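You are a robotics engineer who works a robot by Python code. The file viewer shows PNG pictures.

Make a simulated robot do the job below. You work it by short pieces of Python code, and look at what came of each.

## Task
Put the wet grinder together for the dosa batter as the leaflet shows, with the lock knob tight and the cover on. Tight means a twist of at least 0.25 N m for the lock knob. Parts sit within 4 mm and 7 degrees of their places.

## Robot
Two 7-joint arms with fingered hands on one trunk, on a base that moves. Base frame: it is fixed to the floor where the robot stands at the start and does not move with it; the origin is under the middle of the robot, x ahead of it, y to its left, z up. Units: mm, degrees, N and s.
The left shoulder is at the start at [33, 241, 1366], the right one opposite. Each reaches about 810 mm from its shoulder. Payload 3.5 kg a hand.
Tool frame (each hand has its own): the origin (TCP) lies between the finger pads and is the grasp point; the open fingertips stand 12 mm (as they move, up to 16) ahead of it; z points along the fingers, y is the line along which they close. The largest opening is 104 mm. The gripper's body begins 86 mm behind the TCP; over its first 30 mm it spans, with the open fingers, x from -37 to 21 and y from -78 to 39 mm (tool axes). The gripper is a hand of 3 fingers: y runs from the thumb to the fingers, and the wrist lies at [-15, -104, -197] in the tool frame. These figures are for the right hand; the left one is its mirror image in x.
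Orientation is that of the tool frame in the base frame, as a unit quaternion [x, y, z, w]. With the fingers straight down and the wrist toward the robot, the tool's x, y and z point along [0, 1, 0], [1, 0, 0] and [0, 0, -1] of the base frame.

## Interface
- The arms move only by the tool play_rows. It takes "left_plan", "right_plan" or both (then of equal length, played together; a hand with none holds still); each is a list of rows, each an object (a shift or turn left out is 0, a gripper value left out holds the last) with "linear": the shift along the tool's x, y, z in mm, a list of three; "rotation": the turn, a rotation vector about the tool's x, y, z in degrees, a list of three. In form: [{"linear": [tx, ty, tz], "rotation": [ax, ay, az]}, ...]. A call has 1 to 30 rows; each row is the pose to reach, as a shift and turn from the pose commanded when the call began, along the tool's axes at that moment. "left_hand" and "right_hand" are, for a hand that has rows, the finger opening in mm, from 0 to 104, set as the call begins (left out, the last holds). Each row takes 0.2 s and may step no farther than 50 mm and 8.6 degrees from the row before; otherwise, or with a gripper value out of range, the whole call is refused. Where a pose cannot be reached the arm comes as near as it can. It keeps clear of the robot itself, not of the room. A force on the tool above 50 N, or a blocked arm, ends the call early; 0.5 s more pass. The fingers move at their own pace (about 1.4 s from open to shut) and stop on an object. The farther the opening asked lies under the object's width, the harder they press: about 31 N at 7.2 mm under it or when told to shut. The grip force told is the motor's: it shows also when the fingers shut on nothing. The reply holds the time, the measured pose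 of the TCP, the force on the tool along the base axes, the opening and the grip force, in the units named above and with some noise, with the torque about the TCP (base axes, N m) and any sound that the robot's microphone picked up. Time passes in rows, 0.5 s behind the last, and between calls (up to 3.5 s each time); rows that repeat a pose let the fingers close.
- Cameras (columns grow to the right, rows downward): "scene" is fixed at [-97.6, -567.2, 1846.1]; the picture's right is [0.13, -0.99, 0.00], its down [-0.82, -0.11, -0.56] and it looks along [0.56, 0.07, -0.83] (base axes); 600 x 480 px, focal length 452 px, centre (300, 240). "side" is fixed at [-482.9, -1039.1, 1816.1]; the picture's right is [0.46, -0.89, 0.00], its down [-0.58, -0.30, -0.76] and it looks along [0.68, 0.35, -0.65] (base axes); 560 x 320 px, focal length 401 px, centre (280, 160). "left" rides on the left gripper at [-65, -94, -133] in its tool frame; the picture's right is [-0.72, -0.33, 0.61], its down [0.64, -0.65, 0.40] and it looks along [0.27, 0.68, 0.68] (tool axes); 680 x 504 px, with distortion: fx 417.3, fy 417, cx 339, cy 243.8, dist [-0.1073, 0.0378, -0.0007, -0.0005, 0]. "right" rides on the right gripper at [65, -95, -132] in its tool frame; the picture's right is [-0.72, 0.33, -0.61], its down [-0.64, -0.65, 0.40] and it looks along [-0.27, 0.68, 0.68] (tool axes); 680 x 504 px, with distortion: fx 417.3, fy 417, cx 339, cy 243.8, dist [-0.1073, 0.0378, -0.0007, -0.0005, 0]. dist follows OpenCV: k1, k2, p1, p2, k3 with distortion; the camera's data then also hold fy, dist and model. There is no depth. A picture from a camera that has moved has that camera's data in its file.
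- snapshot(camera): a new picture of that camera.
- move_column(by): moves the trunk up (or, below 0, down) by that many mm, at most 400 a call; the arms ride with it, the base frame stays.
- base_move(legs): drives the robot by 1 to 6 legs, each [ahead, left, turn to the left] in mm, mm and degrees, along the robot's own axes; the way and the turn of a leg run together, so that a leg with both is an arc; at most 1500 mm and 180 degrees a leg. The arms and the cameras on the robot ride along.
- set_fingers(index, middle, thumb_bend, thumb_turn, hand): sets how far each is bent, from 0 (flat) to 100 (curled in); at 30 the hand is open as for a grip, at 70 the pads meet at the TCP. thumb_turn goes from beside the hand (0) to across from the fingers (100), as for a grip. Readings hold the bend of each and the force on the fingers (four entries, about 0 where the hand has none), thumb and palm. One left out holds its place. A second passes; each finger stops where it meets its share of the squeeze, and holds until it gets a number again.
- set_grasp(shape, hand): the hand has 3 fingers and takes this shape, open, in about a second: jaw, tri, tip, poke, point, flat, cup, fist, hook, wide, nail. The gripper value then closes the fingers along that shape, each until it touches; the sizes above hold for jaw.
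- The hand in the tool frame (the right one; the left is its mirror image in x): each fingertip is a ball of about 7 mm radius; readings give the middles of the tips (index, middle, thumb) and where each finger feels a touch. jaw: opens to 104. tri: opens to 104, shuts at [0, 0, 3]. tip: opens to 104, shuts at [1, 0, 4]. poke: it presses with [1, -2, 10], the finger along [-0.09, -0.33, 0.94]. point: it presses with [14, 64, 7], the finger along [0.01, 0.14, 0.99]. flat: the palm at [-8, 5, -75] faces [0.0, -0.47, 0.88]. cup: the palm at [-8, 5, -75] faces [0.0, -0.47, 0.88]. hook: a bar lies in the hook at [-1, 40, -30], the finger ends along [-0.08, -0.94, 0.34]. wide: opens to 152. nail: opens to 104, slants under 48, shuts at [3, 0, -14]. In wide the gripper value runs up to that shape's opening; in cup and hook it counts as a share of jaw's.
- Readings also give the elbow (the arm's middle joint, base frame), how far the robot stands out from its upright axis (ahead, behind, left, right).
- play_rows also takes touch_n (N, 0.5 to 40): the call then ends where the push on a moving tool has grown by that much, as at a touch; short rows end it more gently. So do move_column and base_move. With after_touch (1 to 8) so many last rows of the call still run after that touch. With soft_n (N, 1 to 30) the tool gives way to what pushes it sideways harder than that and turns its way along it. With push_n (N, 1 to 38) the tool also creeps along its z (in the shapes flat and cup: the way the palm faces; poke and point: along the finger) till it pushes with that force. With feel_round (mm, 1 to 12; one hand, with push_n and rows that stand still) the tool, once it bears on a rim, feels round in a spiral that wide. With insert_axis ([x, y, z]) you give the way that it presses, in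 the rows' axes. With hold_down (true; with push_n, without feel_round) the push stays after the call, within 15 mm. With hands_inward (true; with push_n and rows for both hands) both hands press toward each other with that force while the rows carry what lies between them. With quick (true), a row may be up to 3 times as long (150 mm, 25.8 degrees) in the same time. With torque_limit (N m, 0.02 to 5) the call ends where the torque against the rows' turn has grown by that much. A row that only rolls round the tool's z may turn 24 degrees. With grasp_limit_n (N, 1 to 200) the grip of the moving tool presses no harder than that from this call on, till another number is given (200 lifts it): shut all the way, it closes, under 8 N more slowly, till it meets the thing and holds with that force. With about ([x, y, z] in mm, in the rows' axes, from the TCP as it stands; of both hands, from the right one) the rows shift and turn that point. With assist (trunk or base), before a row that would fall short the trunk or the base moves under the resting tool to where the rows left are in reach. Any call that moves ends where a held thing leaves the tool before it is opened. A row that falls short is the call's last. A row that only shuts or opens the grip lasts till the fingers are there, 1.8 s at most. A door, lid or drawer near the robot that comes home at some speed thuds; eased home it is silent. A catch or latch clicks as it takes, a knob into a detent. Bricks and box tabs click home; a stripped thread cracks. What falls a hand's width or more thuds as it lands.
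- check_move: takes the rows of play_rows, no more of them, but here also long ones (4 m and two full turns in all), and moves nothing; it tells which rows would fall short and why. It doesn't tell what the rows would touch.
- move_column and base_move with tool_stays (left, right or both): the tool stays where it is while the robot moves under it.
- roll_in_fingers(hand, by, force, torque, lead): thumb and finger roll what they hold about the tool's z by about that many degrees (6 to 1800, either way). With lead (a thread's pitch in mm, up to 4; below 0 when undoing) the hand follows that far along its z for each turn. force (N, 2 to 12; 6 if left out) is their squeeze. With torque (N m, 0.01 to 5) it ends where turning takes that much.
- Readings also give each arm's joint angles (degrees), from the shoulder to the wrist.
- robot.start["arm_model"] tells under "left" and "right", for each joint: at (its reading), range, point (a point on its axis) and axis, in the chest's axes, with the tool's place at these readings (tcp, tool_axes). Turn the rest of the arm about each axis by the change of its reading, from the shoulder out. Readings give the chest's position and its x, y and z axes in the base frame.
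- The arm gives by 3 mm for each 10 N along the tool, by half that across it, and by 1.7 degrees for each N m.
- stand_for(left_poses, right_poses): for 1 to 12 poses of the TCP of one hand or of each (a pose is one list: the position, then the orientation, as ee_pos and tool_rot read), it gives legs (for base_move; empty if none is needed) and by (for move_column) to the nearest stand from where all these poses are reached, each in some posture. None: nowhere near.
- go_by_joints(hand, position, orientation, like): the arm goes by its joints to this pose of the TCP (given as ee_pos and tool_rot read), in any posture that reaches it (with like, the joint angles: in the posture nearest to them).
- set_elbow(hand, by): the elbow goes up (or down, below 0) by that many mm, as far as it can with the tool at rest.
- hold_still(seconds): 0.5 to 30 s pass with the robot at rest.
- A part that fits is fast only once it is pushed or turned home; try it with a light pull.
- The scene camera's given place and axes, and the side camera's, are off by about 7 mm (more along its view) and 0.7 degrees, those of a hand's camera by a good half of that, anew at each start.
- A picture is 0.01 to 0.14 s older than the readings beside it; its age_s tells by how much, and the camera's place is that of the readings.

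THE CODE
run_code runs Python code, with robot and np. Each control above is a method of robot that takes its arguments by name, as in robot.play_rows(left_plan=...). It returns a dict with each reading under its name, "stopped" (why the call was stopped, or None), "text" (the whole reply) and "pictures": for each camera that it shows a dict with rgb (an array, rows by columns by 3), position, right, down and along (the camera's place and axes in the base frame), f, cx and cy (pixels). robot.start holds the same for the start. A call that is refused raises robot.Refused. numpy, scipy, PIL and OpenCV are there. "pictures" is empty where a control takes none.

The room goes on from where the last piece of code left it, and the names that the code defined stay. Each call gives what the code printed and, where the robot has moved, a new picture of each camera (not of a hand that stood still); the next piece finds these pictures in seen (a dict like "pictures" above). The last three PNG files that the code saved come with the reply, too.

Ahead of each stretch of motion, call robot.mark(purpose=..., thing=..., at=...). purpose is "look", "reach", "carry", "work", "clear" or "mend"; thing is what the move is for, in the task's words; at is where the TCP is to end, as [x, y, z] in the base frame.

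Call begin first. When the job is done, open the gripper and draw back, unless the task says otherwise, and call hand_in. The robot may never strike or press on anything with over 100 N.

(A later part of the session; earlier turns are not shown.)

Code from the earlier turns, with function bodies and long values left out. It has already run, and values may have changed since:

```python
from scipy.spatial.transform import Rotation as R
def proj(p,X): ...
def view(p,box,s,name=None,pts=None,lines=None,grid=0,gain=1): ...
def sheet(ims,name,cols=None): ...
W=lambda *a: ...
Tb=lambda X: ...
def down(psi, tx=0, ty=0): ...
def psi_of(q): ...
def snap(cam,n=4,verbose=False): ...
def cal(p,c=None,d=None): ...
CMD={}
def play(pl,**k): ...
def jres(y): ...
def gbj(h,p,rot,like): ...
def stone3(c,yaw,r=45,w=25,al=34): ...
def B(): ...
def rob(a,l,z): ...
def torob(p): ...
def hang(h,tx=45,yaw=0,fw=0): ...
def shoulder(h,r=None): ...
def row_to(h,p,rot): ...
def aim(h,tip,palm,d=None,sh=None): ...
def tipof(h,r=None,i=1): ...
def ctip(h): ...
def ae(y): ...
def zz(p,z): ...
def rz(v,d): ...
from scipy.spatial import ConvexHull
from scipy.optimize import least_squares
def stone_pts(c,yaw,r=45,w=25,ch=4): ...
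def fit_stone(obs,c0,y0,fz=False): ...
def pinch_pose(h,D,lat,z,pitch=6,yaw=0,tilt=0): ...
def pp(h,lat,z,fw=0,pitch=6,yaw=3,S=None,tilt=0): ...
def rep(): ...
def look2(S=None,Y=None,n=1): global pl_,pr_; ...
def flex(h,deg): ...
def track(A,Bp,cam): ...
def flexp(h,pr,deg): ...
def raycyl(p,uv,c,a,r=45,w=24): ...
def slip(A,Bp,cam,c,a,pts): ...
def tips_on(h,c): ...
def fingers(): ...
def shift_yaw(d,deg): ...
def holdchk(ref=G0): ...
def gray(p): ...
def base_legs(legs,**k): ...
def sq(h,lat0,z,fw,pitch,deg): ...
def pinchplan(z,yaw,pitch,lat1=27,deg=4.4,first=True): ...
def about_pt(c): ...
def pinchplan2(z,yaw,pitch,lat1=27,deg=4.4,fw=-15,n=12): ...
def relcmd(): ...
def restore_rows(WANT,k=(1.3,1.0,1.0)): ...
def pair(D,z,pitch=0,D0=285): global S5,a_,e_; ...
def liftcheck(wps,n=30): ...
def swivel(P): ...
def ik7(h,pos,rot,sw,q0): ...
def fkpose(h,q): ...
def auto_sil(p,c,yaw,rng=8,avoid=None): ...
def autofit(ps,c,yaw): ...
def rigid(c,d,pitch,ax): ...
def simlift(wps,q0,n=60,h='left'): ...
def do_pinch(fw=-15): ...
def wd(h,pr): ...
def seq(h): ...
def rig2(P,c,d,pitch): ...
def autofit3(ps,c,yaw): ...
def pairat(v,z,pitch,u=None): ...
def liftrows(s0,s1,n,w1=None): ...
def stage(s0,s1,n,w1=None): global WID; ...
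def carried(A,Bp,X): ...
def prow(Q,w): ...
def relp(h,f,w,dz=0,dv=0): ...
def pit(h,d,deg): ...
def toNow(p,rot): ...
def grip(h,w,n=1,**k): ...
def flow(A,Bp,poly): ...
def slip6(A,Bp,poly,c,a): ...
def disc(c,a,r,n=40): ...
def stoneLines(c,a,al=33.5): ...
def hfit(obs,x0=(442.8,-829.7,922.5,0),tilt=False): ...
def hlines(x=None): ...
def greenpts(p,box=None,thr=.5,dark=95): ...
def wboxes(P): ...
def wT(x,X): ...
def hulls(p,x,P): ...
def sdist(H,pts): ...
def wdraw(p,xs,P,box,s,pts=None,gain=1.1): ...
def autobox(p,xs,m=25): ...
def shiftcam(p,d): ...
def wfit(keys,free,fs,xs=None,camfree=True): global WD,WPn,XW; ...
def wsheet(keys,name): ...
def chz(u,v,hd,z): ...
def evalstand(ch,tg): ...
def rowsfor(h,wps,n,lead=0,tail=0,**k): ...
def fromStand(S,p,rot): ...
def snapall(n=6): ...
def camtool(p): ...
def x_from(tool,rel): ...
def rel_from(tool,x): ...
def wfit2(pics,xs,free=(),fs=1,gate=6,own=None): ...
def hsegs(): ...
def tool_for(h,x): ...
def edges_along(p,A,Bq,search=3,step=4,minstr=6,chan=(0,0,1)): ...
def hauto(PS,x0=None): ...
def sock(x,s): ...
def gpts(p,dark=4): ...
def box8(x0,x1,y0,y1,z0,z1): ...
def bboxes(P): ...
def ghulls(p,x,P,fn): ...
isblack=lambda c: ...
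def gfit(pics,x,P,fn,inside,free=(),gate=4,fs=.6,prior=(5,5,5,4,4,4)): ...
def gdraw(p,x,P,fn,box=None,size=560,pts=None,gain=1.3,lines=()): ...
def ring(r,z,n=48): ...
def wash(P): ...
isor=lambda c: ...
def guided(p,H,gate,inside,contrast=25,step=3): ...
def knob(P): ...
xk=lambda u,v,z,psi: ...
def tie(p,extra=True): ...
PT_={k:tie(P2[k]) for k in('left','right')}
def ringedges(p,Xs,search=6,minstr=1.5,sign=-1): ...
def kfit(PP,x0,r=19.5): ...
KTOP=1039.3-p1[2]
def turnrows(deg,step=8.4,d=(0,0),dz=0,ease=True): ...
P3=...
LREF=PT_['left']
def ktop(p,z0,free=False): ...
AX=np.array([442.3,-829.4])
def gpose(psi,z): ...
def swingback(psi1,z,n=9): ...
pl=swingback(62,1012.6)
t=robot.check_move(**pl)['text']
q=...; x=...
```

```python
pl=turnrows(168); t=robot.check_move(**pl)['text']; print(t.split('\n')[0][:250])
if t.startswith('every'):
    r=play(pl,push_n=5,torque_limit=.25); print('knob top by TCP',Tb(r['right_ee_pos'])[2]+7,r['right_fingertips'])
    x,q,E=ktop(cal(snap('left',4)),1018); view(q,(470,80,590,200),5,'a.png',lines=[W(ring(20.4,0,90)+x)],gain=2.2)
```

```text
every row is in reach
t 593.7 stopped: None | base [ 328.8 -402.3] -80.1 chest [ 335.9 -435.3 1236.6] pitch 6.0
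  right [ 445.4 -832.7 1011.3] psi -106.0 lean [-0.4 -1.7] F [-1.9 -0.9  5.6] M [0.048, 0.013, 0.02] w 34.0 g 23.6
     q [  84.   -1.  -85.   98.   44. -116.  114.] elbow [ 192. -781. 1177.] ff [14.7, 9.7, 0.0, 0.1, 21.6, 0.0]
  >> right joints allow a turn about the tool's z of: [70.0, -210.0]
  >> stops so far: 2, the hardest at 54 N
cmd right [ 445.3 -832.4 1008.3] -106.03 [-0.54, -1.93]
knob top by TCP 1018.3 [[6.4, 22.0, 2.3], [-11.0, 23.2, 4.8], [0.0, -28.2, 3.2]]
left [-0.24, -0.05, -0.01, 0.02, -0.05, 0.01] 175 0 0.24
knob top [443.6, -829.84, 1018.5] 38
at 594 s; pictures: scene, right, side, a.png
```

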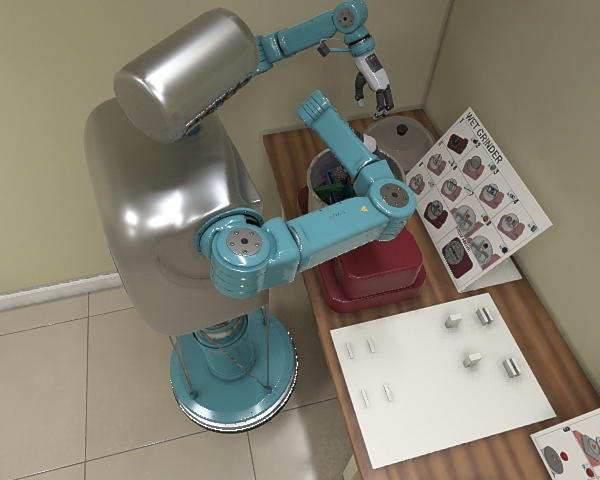

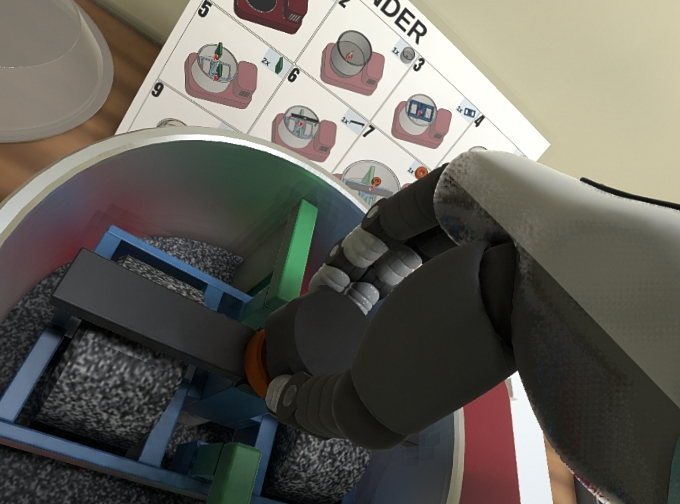

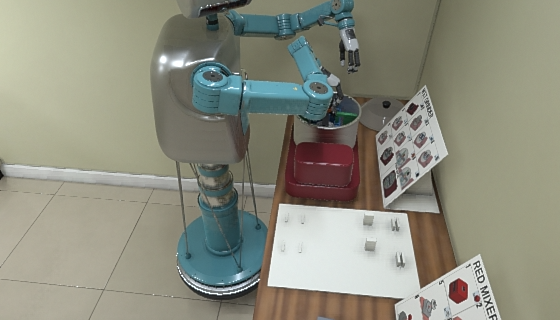

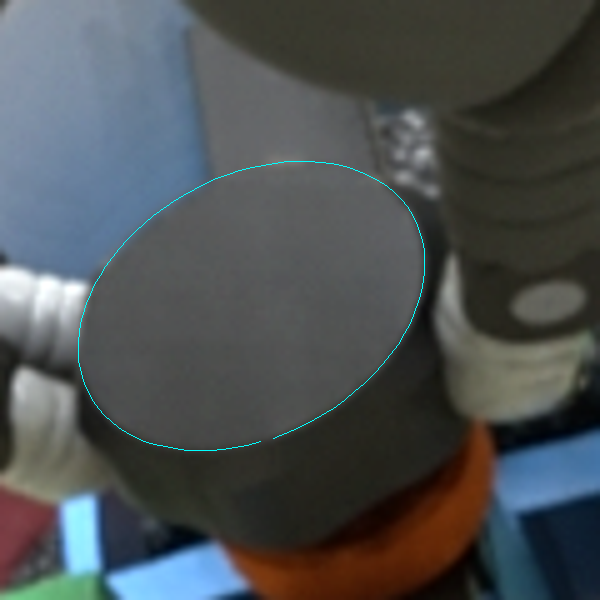

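```python
import inspect
robot.mark(purpose='work',thing='lock knob',at=W(np.array([445.3,-832.4,1010.5])).tolist())
pl=swingback(74,1011.5)
txt=robot.check_move(**pl)['text']; print(txt)
r=play(pl,right_hand=70,quick=True)
r=grip('right',0,3,grasp_limit_n=24)
```

```text
every row is in reach
right fingertips at the last pose, as now bent (base frame): [[705.0, -585.0, 1009.0], [721.0, -581.0, 1008.0], [716.0, -635.0, 1007.0]]
t 598.2 stopped: None | base [ 328.8 -402.3] -80.1 chest [ 336.  -435.7 1236.9] pitch 6.0
  right [ 439.6 -825.9 1012.5] psi 73.9 lean [0.7 2.3] F [ 0.1  0.6 -0.2] M [0.0, 0.0, 0.01] w 68.7 g 0.1
     q [ 90.  -0. -84.  53. 120. -98. -97.] elbow [ 189. -785. 1203.] ff [0.0, 0.0, 0.0, 0.0, 0.0, 0.0]
  >> right joints allow a turn about the tool's z of: [260.0, -40.0]
  >> stops so far: 2, the hardest at 54 N
t 600.5 stopped: None | base [ 328.8 -402.3] -80.1 chest [ 338.4 -437.  1235.9] pitch 6.0
  right [ 439.1 -825.9 1012.6] psi 73.8 lean [0.5 2.1] F [-2.6  0.4  0.6] M [-0.03, 0.033, 0.06] w 32.9 g 24.4
     q [ 90.  -0. -84.  54. 120. -98. -97.] elbow [ 189. -788. 1204.] ff [14.4, 8.7, 0.0, 0.0, 23.1, 0.0]
  >> right joints allow a turn about the tool's z of: [260.0, -40.0]
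  >> stops so far: 2, the hardest at 54 N
  tips [[5.8, 22.5, 5.1], [-12.0, 22.9, 3.9], [-0.6, -29.3, 3.1]] [59.0, 58.0, 55.0, 100.0] ['right_touch: [[5.3, 18.3, 4.4], [-11.2, 19.0, 4.4], [-0.6, -24.6, 2.4]]']
at 600 s; pictures: scene, right, side
```

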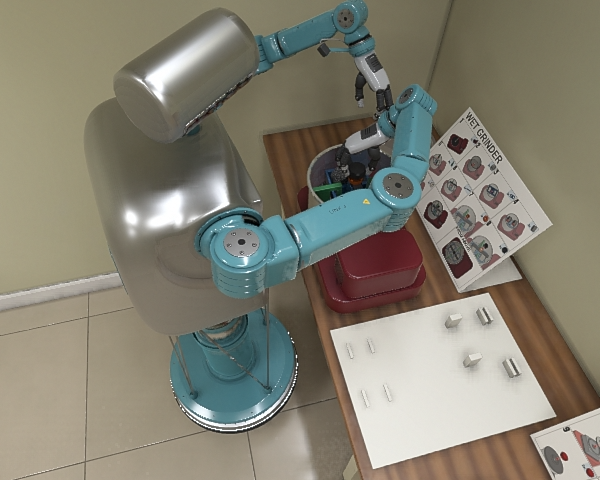

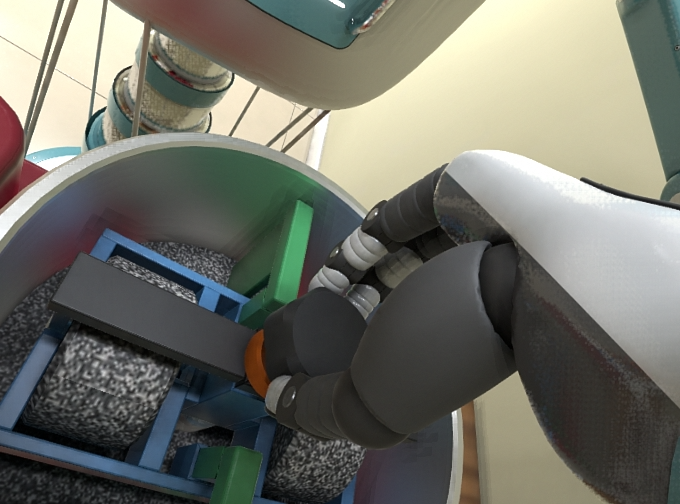

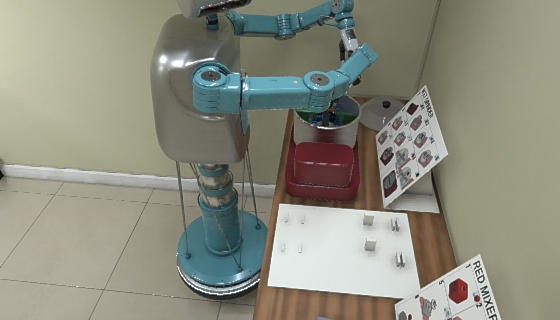

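```python
pl=turnrows(178)
print(robot.check_move(**pl)['text'])
r=play(pl,push_n=5,torque_limit=.25)
PK=cal(snap('left',4)); x,q,E=ktop(PK,1017.7)
```

```text
every row is in reach
right fingertips at the last pose, as now bent (base frame): [[729.0, -632.0, 1008.0], [712.0, -635.0, 1008.0], [716.0, -582.0, 1008.0]]
t 605.5 stopped: None | base [ 328.8 -402.3] -80.1 chest [ 338.6 -436.9 1235.9] pitch 6.0
  right [ 446.6 -833.2 1010.4] psi -103.7 lean [-0.2 -2.1] F [-0.2 -2.3  5.2] M [0.015, -0.017, 0.08] w 32.1 g 24.2
     q [  86.   -0.  -86.   99.   44. -114.  113.] elbow [ 184. -784. 1184.] ff [16.5, 10.0, 0.0, 0.0, 23.5, 0.0]
  >> right joints allow a turn about the tool's z of: [80.0, -210.0]
  >> stops so far: 2, the hardest at 54 N
cmd right [ 445.2 -832.4 1008. ] -103.98 [-0.49, -1.9]
left [-0.43, -0.04, 0.06, 0.02, -0.07, 0.01] 173 0 0.25
knob top [443.6, -829.74, 1017.94] 38
at 606 s; pictures: scene, right, side
```

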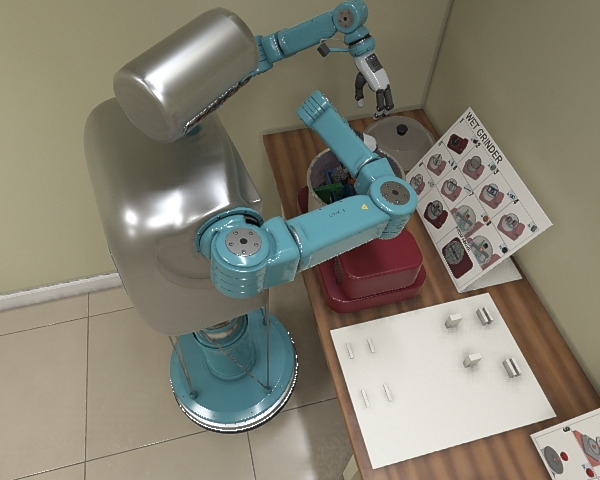

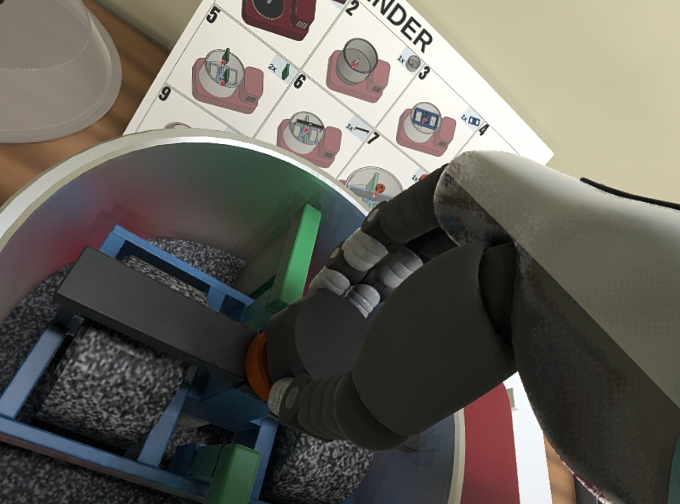

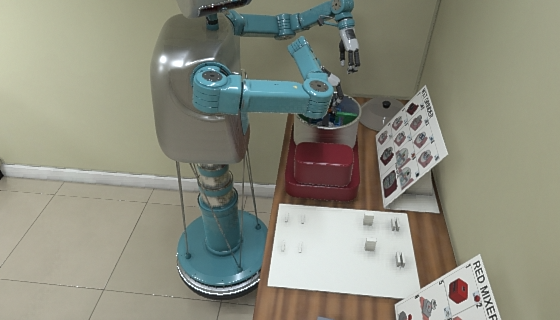

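```python
def stroke(ztop,deg=178,lim=.25,g=24):
    psi=psi_of(CMD['right'][1].as_quat())[0]
    pl=swingback(psi+180,ztop-6.7)
    txt=robot.check_move(**pl)['text']
    if not txt.startswith('every row'): print(txt); return None
    r=play(pl,right_hand=70,quick=True)
    if r['stopped']: return r
    r=grip('right',0,3,grasp_limit_n=g)
    ff=r['right_finger forces']
    if min(ff[0]+ff[1],ff[4])<12: print('weak grip'); return r
    pl=turnrows(deg)
    txt=robot.check_move(**pl)['text']
    if not txt.startswith('every row'): print(txt); return None
    return play(pl,push_n=5,torque_limit=lim)
r=stroke(1017.9,180)
PK=cal(snap('left',4)); x,q,E=ktop(PK,1017.2)
uv=proj(PK,W(np.array([[443.6,-829.6,1000.]])))[0]; print(uv)
view(PK,(int(uv[0])-80,int(uv[1])-70,int(uv[0])+80,int(uv[1])+70),5,'k.png')
```

```text
t 610.0 stopped: None | base [ 328.8 -402.3] -80.1 chest [ 337.4 -436.5 1234.9] pitch 6.1
  right [ 439.9 -826.6 1010.8] psi 76.0 lean [0.6 1.9] F [0.4 0.3 0.9] M [-0.028, 0.011, 0.03] w 69.4 g 0.1
     q [ 90.  -2. -83.  52. 119. -99. -99.] elbow [ 192. -783. 1203.] ff [0.0, 0.0, 0.0, 0.0, 0.1, 0.1]
  >> right joints allow a turn about the tool's z of: [260.0, -30.0]
  >> stops so far: 2, the hardest at 54 N
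t 612.2 stopped: None | base [ 328.8 -402.3] -80.1 chest [ 337.4 -436.1 1234.9] pitch 6.1
  right [ 439.7 -826.1 1010.8] psi 76.0 lean [0.6 1.9] F [-0.1  1.3  0. ] M [-0.072, 0.007, 0.03] w 33.7 g 24.2
     q [ 90.  -1. -83.  52. 119. -99. -99.] elbow [ 192. -788. 1199.] ff [13.6, 9.1, 0.0, 0.0, 21.5, 0.0]
  >> right joints allow a turn about the tool's z of: [260.0, -30.0]
  >> stops so far: 2, the hardest at 54 N
  tips [[6.4, 20.4, 4.4], [-11.2, 22.4, 4.8], [-0.6, -29.4, 3.0]] [59.0, 58.0, 55.0, 100.0] ['right_touch: [[5.2, 17.0, 3.6], [-10.8, 17.7, 4.2], [-0.8, -25.3, 2.7]]']
t 617.4 stopped: None | base [ 328.8 -402.3] -80.1 chest [ 337.3 -436.2 1234.9] pitch 6.1
  right [ 444.8 -832.5 1010. ] psi -104.0 lean [-0.2 -2. ] F [-1.  -2.6  6.3] M [0.041, 0.048, 0.06] w 32.6 g 23.8
     q [  85.   -0.  -85.  100.   44. -115.  112.] elbow [ 186. -782. 1174.] ff [14.8, 10.3, 0.0, 0.0, 23.2, 0.1]
  >> right joints allow a turn about the tool's z of: [80.0, -210.0]
  >> stops so far: 2, the hardest at 54 N
cmd right [ 445.  -832.2 1007.3] -103.98 [-0.46, -2.01]
left [-0.35, -0.19, -0.21, 0.01, -0.05, -0.01] 174 0 0.22
knob top [443.6, -829.77, 1017.09] 39
[527.4 158.9]
at 617 s; pictures: scene, side, k.png
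```

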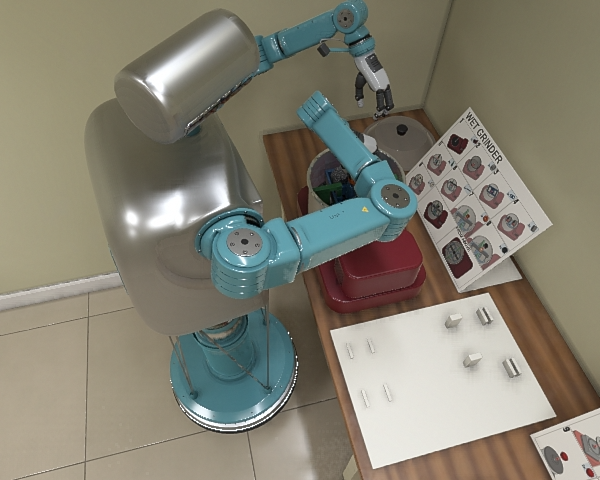

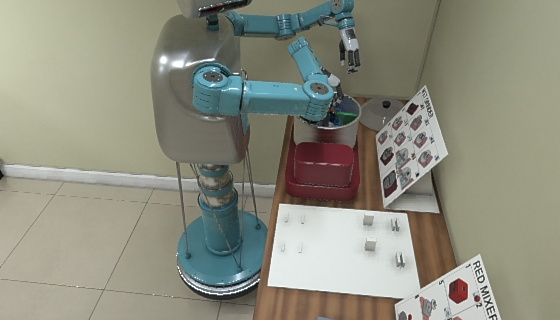

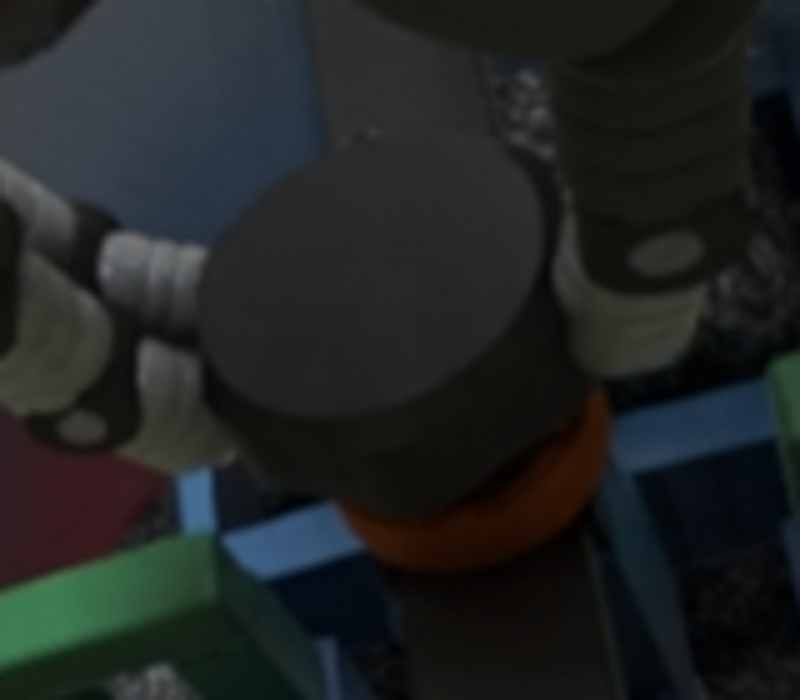

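```python
zt=1017.1
for i in range(2):
    r=stroke(zt,180)
    PK=cal(snap('left',4)); x,q,E=ktop(PK,zt-.75); zt=x[2]
    if r is None or r['stopped']: break
```

```text
t 620.6 stopped: None | base [ 328.8 -402.3] -80.1 chest [ 337.4 -436.5 1235. ] pitch 6.1
  right [ 439.8 -825.6 1011.4] psi 76.3 lean [0.7 2.3] F [-0.8 -0.  -0.1] M [0.006, -0.013, -0.01] w 69.9 g 0.1
     q [  89.   -2.  -82.   52.  118. -100. -100.] elbow [ 193. -787. 1200.] ff [0.1, 0.0, 0.0, 0.0, 0.0, 0.0]
  >> right joints allow a turn about the tool's z of: [260.0, -30.0]
  >> stops so far: 2, the hardest at 54 N
t 622.8 stopped: None | base [ 328.8 -402.3] -80.1 chest [ 337.3 -436.6 1235. ] pitch 6.1
  right [ 439.8 -826.2 1008.9] psi 76.2 lean [0.6 2.1] F [-3.  -0.6  0.4] M [-0.072, 0.007, 0.05] w 34.6 g 24.1
     q [  89.   -2.  -82.   52.  118. -100.  -99.] elbow [ 193. -787. 1200.] ff [13.6, 7.8, 0.0, 0.1, 22.8, 0.0]
  >> right joints allow a turn about the tool's z of: [260.0, -30.0]
  >> stops so far: 2, the hardest at 54 N
  tips [[5.6, 21.7, 2.9], [-11.8, 23.3, 3.0], [0.0, -29.1, 2.2]] [59.0, 58.0, 55.0, 100.0] ['right_touch: [[3.6, 17.4, 3.3], [-10.7, 19.4, 2.0], [-0.1, -25.1, 2.5]]']
t 627.8 stopped: None | base [ 328.8 -402.3] -80.1 chest [ 337.5 -436.1 1235.1] pitch 6.0
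  right [ 445.6 -832.2 1010.5] psi -103.7 lean [-0.5 -1.9] F [-2.9 -1.1  5. ] M [-0.059, 0.013, 0.02] w 33.9 g 24.4
     q [  83.   -1.  -84.   99.   42. -116.  111.] elbow [ 187. -782. 1167.] ff [15.9, 9.2, 0.1, 0.0, 23.5, 0.0]
  >> right joints allow a turn about the tool's z of: [80.0, -210.0]
  >> stops so far: 2, the hardest at 54 N
cmd right [ 445.6 -832.  1006.3] -103.97 [-0.48, -1.95]
left [-0.64, -0.13, 0.03, 0.03, -0.07, 0.0] 173 0 0.26
knob top [443.6, -829.81, 1016.35] 41
t 632.2 stopped: None | base [ 328.8 -402.3] -80.1 chest [ 337.7 -435.9 1232.7] pitch 6.1
  right [ 439.9 -826.  1011.2] psi 76.4 lean [0.6 2.3] F [-0.2 -0.2  0.3] M [0.033, 0.03, 0.01] w 68.8 g 0.1
     q [  89.   -2.  -82.   52.  118. -100.  -99.] elbow [ 190. -783. 1200.] ff [0.1, 0.0, 0.0, 0.0, 0.0, 0.0]
  >> right joints allow a turn about the tool's z of: [260.0, -30.0]
  >> stops so far: 2, the hardest at 54 N
t 634.6 stopped: None | base [ 328.8 -402.3] -80.1 chest [ 337.6 -435.8 1232.7] pitch 6.1
  right [ 439.4 -825.9 1011.1] psi 76.3 lean [0.4 2.1] F [-2.8  1.1 -0.4] M [-0.037, 0.015, 0.04] w 33.7 g 24.6
     q [  89.   -2.  -82.   52.  118. -100.  -99.] elbow [ 190. -783. 1200.] ff [14.9, 9.2, 0.1, 0.1, 23.2, 0.1]
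  >> right joints allow a turn about the tool's z of: [260.0, -30.0]
  >> stops so far: 2, the hardest at 54 N
  tips [[5.0, 20.9, 4.5], [-10.9, 21.8, 3.9], [0.0, -29.6, 2.7]] [59.0, 58.0, 55.0, 100.0] ['right_touch: [[3.2, 17.0, 3.5], [-11.1, 18.2, 3.0], [-1.3, -24.4, 3.3]]']
t 639.7 stopped: None | base [ 328.8 -402.3] -80.1 chest [ 337.8 -436.  1232.7] pitch 6.1
  right [ 446.4 -833.7 1009.4] psi -104.0 lean [-0.5 -2. ] F [-1.6 -2.1  6.2] M [0.022, 0.002, 0.04] w 32.7 g 24.1
     q [  84.   -1.  -84.   99.   42. -116.  111.] elbow [ 190. -784. 1171.] ff [14.3, 10.8, 0.0, 0.0, 23.4, 0.1]
  >> right joints allow a turn about the tool's z of: [80.0, -210.0]
  >> stops so far: 2, the hardest at 54 N
cmd right [ 445.2 -832.1 1005.7] -103.97 [-0.49, -1.9]
left [-0.45, -0.26, -0.15, 0.01, -0.06, -0.01] 172 0 0.25
knob top [443.6, -829.76, 1015.69] 43
at 640 s; pictures: scene, side
```

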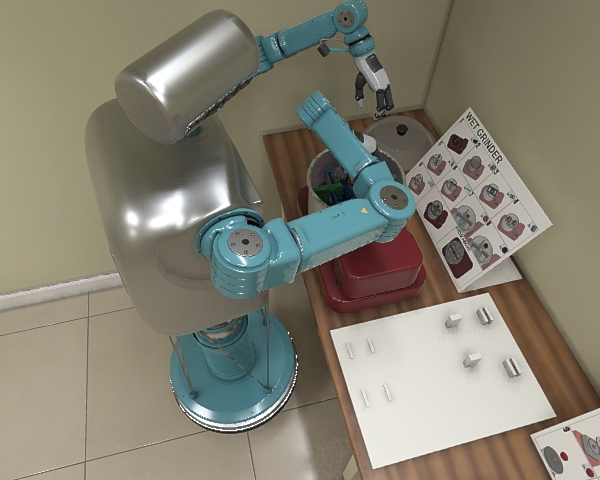

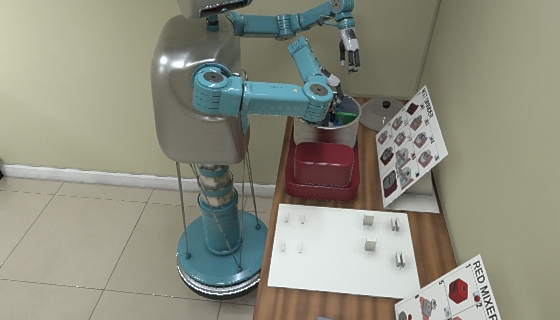

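```python
r=stroke(zt,180,lim=.2)
PK=cal(snap('left',4)); x,q,E=ktop(PK,zt-.75); zt=x[2]
view(PK,(447,89,607,229),5,'k.png',gain=1.6)
```

```text
t 644.0 stopped: None | base [ 328.8 -402.3] -80.1 chest [ 337.3 -435.  1235.6] pitch 6.1
  right [ 439.1 -825.7 1008.7] psi 76.2 lean [0.7 2.2] F [0.2 0.  0.3] M [-0.011, 0.026, -0.02] w 69.1 g 0.1
     q [  89.   -2.  -83.   51.  118. -100. -100.] elbow [ 196. -787. 1200.] ff [0.0, 0.0, 0.0, 0.1, 0.0, 0.1]
  >> right joints allow a turn about the tool's z of: [260.0, -30.0]
  >> stops so far: 2, the hardest at 54 N
t 646.9 stopped: None | base [ 328.8 -402.3] -80.1 chest [ 337.5 -436.1 1234.4] pitch 6.0
  right [ 439.3 -825.5 1008.7] psi 76.1 lean [0.4 2. ] F [0.8 2.2 2.3] M [0.017, 0.015, 0.0] w 32.6 g 23.4
     q [  89.   -2.  -83.   51.  118. -100. -100.] elbow [ 196. -787. 1200.] ff [14.7, 10.4, 0.1, 0.0, 23.6, 0.0]
  >> right joints allow a turn about the tool's z of: [260.0, -30.0]
  >> stops so far: 2, the hardest at 54 N
  tips [[7.4, 21.9, 4.2], [-11.3, 23.0, 4.7], [0.4, -28.7, 3.0]] [59.0, 58.0, 55.0, 100.0] ['right_touch: [[5.2, 17.8, 4.2], [-9.5, 19.4, 3.9], [0.0, -25.2, 2.6]]']
t 652.0 stopped: None | base [ 328.8 -402.3] -80.1 chest [ 337.3 -436.1 1234.3] pitch 6.0
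  right [ 445.5 -832.9 1008.9] psi -103.9 lean [-0.3 -1.7] F [-0.2  0.7  4.5] M [0.046, 0.035, 0.02] w 32.6 g 24.5
     q [  83.   -0.  -84.   99.   42. -116.  111.] elbow [ 184. -782. 1169.] ff [14.0, 9.7, 0.0, 0.1, 23.7, 0.1]
  >> right joints allow a turn about the tool's z of: [80.0, -210.0]
  >> stops so far: 2, the hardest at 54 N
cmd right [ 445.5 -832.8 1006.3] -103.97 [-0.48, -1.95]
left [-0.59, -0.08, -0.01, 0.02, -0.08, 0.02] 173 0 0.23
knob top [443.6, -829.81, 1014.87] 40
at 652 s; pictures: scene, side, k.png
```

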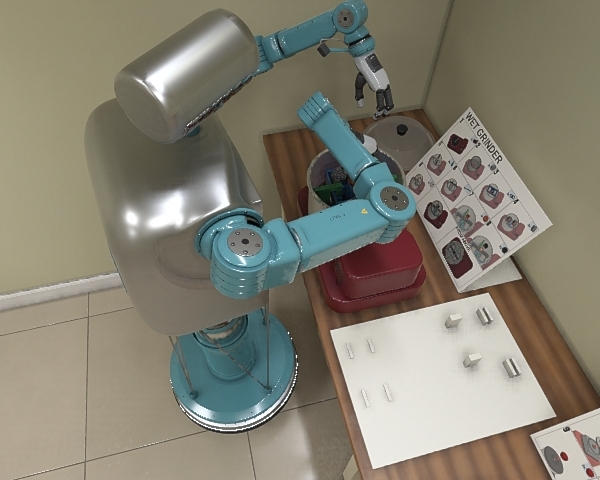

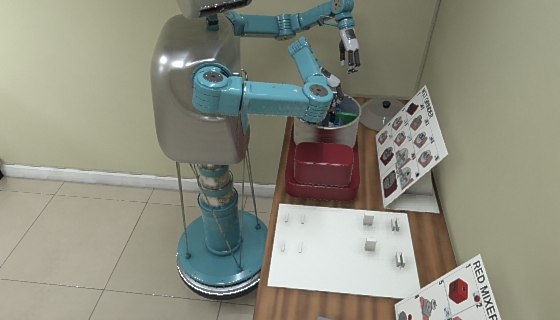

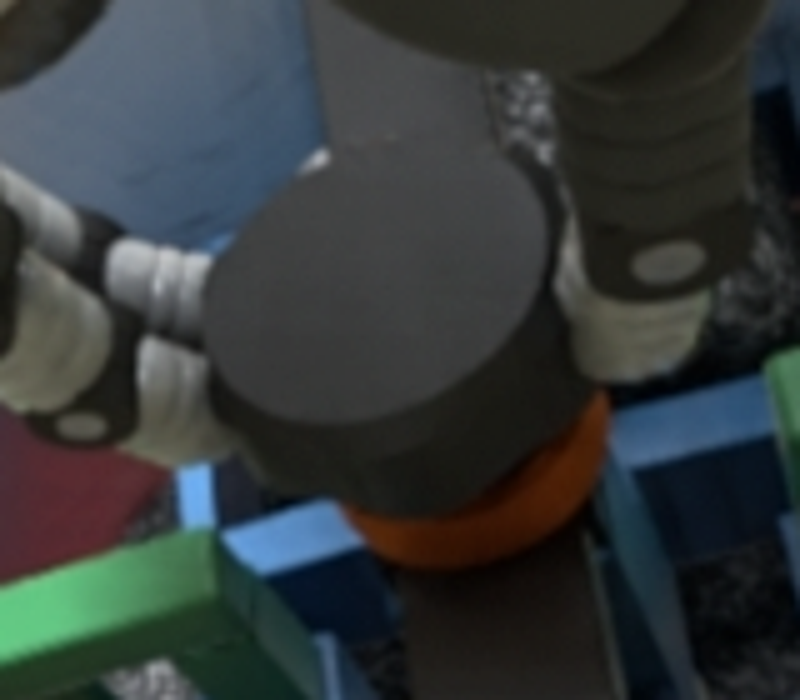

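```python
r=stroke(zt,180,lim=.2)
PK=cal(snap('left',4)); x,q,E=ktop(PK,zt-.75); zt=x[2]
```

```text
t 656.2 stopped: None | base [ 328.8 -402.3] -80.1 chest [ 339.1 -436.1 1235.3] pitch 6.1
  right [ 439.3 -826.9 1007.4] psi 76.2 lean [0.6 2.3] F [-0.3 -0.4 -0.2] M [-0.026, -0.011, -0.01] w 70.3 g 0.0
     q [  89.   -2.  -82.   51.  118. -100. -100.] elbow [ 193. -783. 1197.] ff [0.1, 0.0, 0.0, 0.0, 0.1, 0.0]
  >> right joints allow a turn about the tool's z of: [260.0, -30.0]
  >> stops so far: 2, the hardest at 54 N
t 658.2 stopped: None | base [ 328.8 -402.3] -80.1 chest [ 339.2 -435.9 1235.3] pitch 6.1
  right [ 439.4 -826.6 1007.2] psi 76.1 lean [0.4 2.1] F [-0.9  1.9  0.6] M [0.024, -0.02, 0.03] w 36.7 g 17.1
     q [  89.   -2.  -82.   51.  118. -100. -100.] elbow [ 193. -783. 1197.] ff [8.7, 6.6, 0.0, 0.0, 14.4, 0.1]
  >> right joints allow a turn about the tool's z of: [260.0, -30.0]
  >> stops so far: 2, the hardest at 54 N
  tips [[5.8, 23.0, 4.2], [-10.7, 24.4, 4.5], [0.0, -28.7, 2.9]] [59.0, 57.0, 55.0, 100.0] ['right_touch: [[5.2, 18.5, 2.2], [-12.1, 18.9, 4.8], [0.5, -24.2, 3.3]]']
t 663.2 stopped: None | base [ 328.8 -402.3] -80.1 chest [ 339.2 -435.8 1235.3] pitch 6.1
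  right [ 445.9 -833.8 1007.9] psi -103.9 lean [-0. -2.] F [1.2 0.2 5.4] M [0.045, 0.004, 0.06] w 33.8 g 24.2
     q [  83.   -0.  -84.  100.   41. -116.  111.] elbow [ 186. -784. 1165.] ff [13.7, 10.1, 0.0, 0.0, 24.0, 0.0]
  >> right joints allow a turn about the tool's z of: [80.0, -210.0]
  >> stops so far: 2, the hardest at 54 N
cmd right [ 445.3 -832.1 1005. ] -103.99 [-0.47, -1.89]
left [-0.23, 0.1, -0.09, 0.01, -0.05, -0.03] 173 0 0.24
knob top [443.6, -829.76, 1014.18] 45
at 663 s; pictures: scene, side
```

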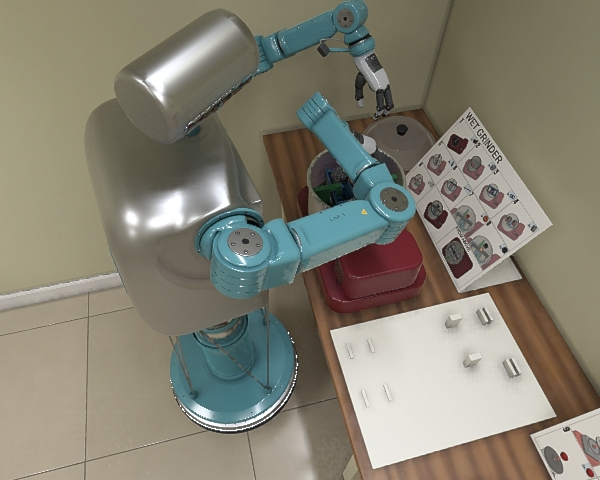

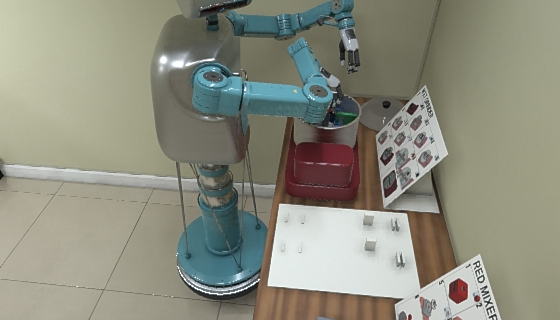

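```python
r=stroke(zt,180,lim=.2)
PK=cal(snap('left',4)); x,q,E=ktop(PK,zt-.75); zt=x[2]
```

```text
t 667.5 stopped: None | base [ 328.8 -402.3] -80.1 chest [ 337.7 -435.8 1233.3] pitch 6.1
  right [ 438.7 -826.2 1006.9] psi 76.2 lean [0.6 2.3] F [ 0.1  0.1 -0.3] M [0.026, 0.011, 0.01] w 69.1 g 0.2
     q [  89.   -2.  -83.   52.  119.  -99. -100.] elbow [ 194. -786. 1197.] ff [0.1, 0.0, 0.0, 0.0, 0.0, 0.0]
  >> right joints allow a turn about the tool's z of: [260.0, -30.0]
  >> stops so far: 2, the hardest at 54 N
t 669.7 stopped: None | base [ 328.8 -402.3] -80.1 chest [ 337.8 -435.8 1233.4] pitch 6.1
  right [ 438.5 -826.6 1006.5] psi 76.0 lean [0.4 2.1] F [ 0.  -0.5  0.4] M [-0.035, -0.008, -0.01] w 34.4 g 23.7
     q [  89.   -2.  -84.   52.  119.  -99. -100.] elbow [ 193. -784. 1201.] ff [13.0, 8.9, 0.1, 0.0, 23.3, 0.1]
  >> right joints allow a turn about the tool's z of: [260.0, -30.0]
  >> stops so far: 2, the hardest at 54 N
  tips [[7.1, 22.1, 4.0], [-10.8, 23.9, 4.1], [-0.4, -29.1, 2.5]] [59.0, 57.0, 55.0, 100.0] ['right_touch: [[5.5, 19.0, 3.4], [-10.6, 20.4, 3.8], [0.2, -24.0, 2.6]]']
t 672.8 stopped: stopped in row 11 (right hand): the torque grew by the amount asked; the commanded pose is now the measured one | base [ 328.8 -402.4] -80.1 chest [ 337.8 -435.8 1233.3] pitch 6.1
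  right [ 445.1 -826.2 1007.6] psi 1.1 lean [2.3 0.2] F [ 0.1 -1.9  0.5] M [0.005, 0.041, 0.15] w 33.1 g 24.5
     q [ 89.  24. -87. 101.  88. -52.  -6.] elbow [  55. -795. 1196.] ff [14.0, 8.9, 0.0, 0.1, 22.9, 0.0]
  >> right joints allow a turn about the tool's z of: [180.0, -110.0]
  >> stops so far: 2, the hardest at 54 N
  >> stopped in row 11 (right hand): the torque grew by the amount asked; the commanded pose is now the measured one
cmd right [ 445.  -824.5 1006. ] 0.8 [2.23, 0.15]
left [-0.79, -0.18, 0.63, 0.17, -0.13, 0.32] 166 0 0.33
knob top [443.6, -829.45, 1014.17] 12
at 673 s; pictures: scene, right, side
```

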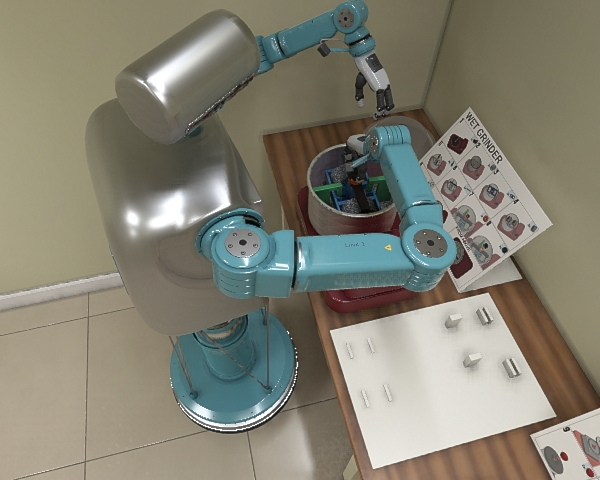

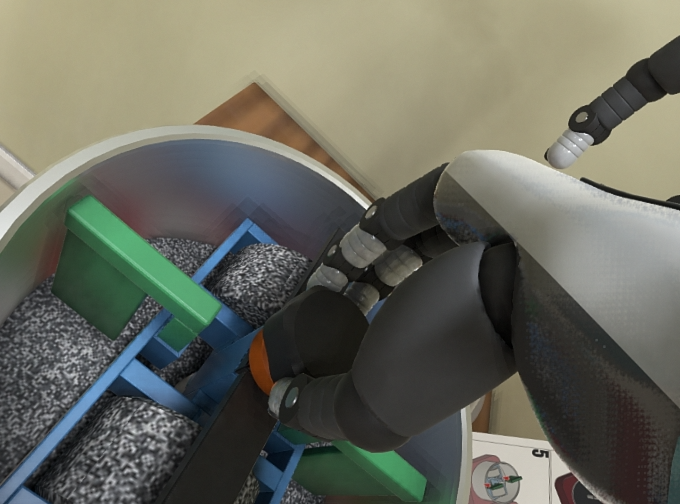

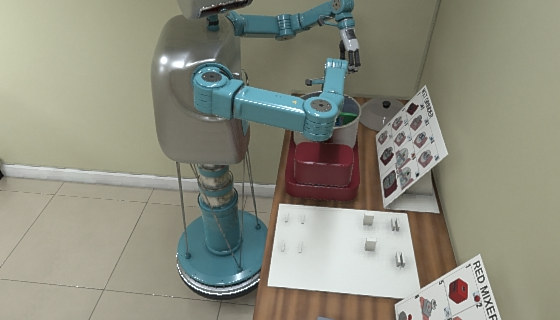

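```python
pl=turnrows(60,step=2.5,ease=False)
print(robot.check_move(**pl)['text'])
r=play(pl,right_hand=0,grasp_limit_n=200,torque_limit=.30)
print(r['right_fingertips'],r['right_wrist_torque'])
```

```text
every row is in reach
right fingertips at the last pose, as now bent (base frame): [[743.0, -613.0, 1003.0], [734.0, -629.0, 1003.0], [698.0, -589.0, 1002.0]]
t 679.2 stopped: stopped in row 14 (right hand): the torque grew by the amount asked; the commanded pose is now the measured one | base [ 328.8 -402.3] -80.1 chest [ 337.4 -437.2 1233.5] pitch 6.1
  right [ 447.2 -827.  1007.2] psi -30.4 lean [ 1.7 -1.1] F [0.5 0.  0.5] M [-0.007, -0.019, 0.37] w 30.1 g 31.3
     q [ 90.  23. -90. 112.  57. -61.  46.] elbow [  62. -795. 1202.] ff [20.7, 10.8, 0.0, 0.0, 29.1, 0.1]
  >> right joints allow a turn about the tool's z of: [150.0, -140.0]
  >> stops so far: 2, the hardest at 54 N
  >> stopped in row 14 (right hand): the torque grew by the amount asked; the commanded pose is now the measured one
cmd right [ 446.8 -826.1 1007. ] -30.97 [1.71, -1.16]
[[5.8, 20.8, 3.3], [-11.8, 24.6, 3.3], [0.1, -29.0, 3.6]] [0.0, -0.02, 0.37]
at 679 s; pictures: scene, right, side
```

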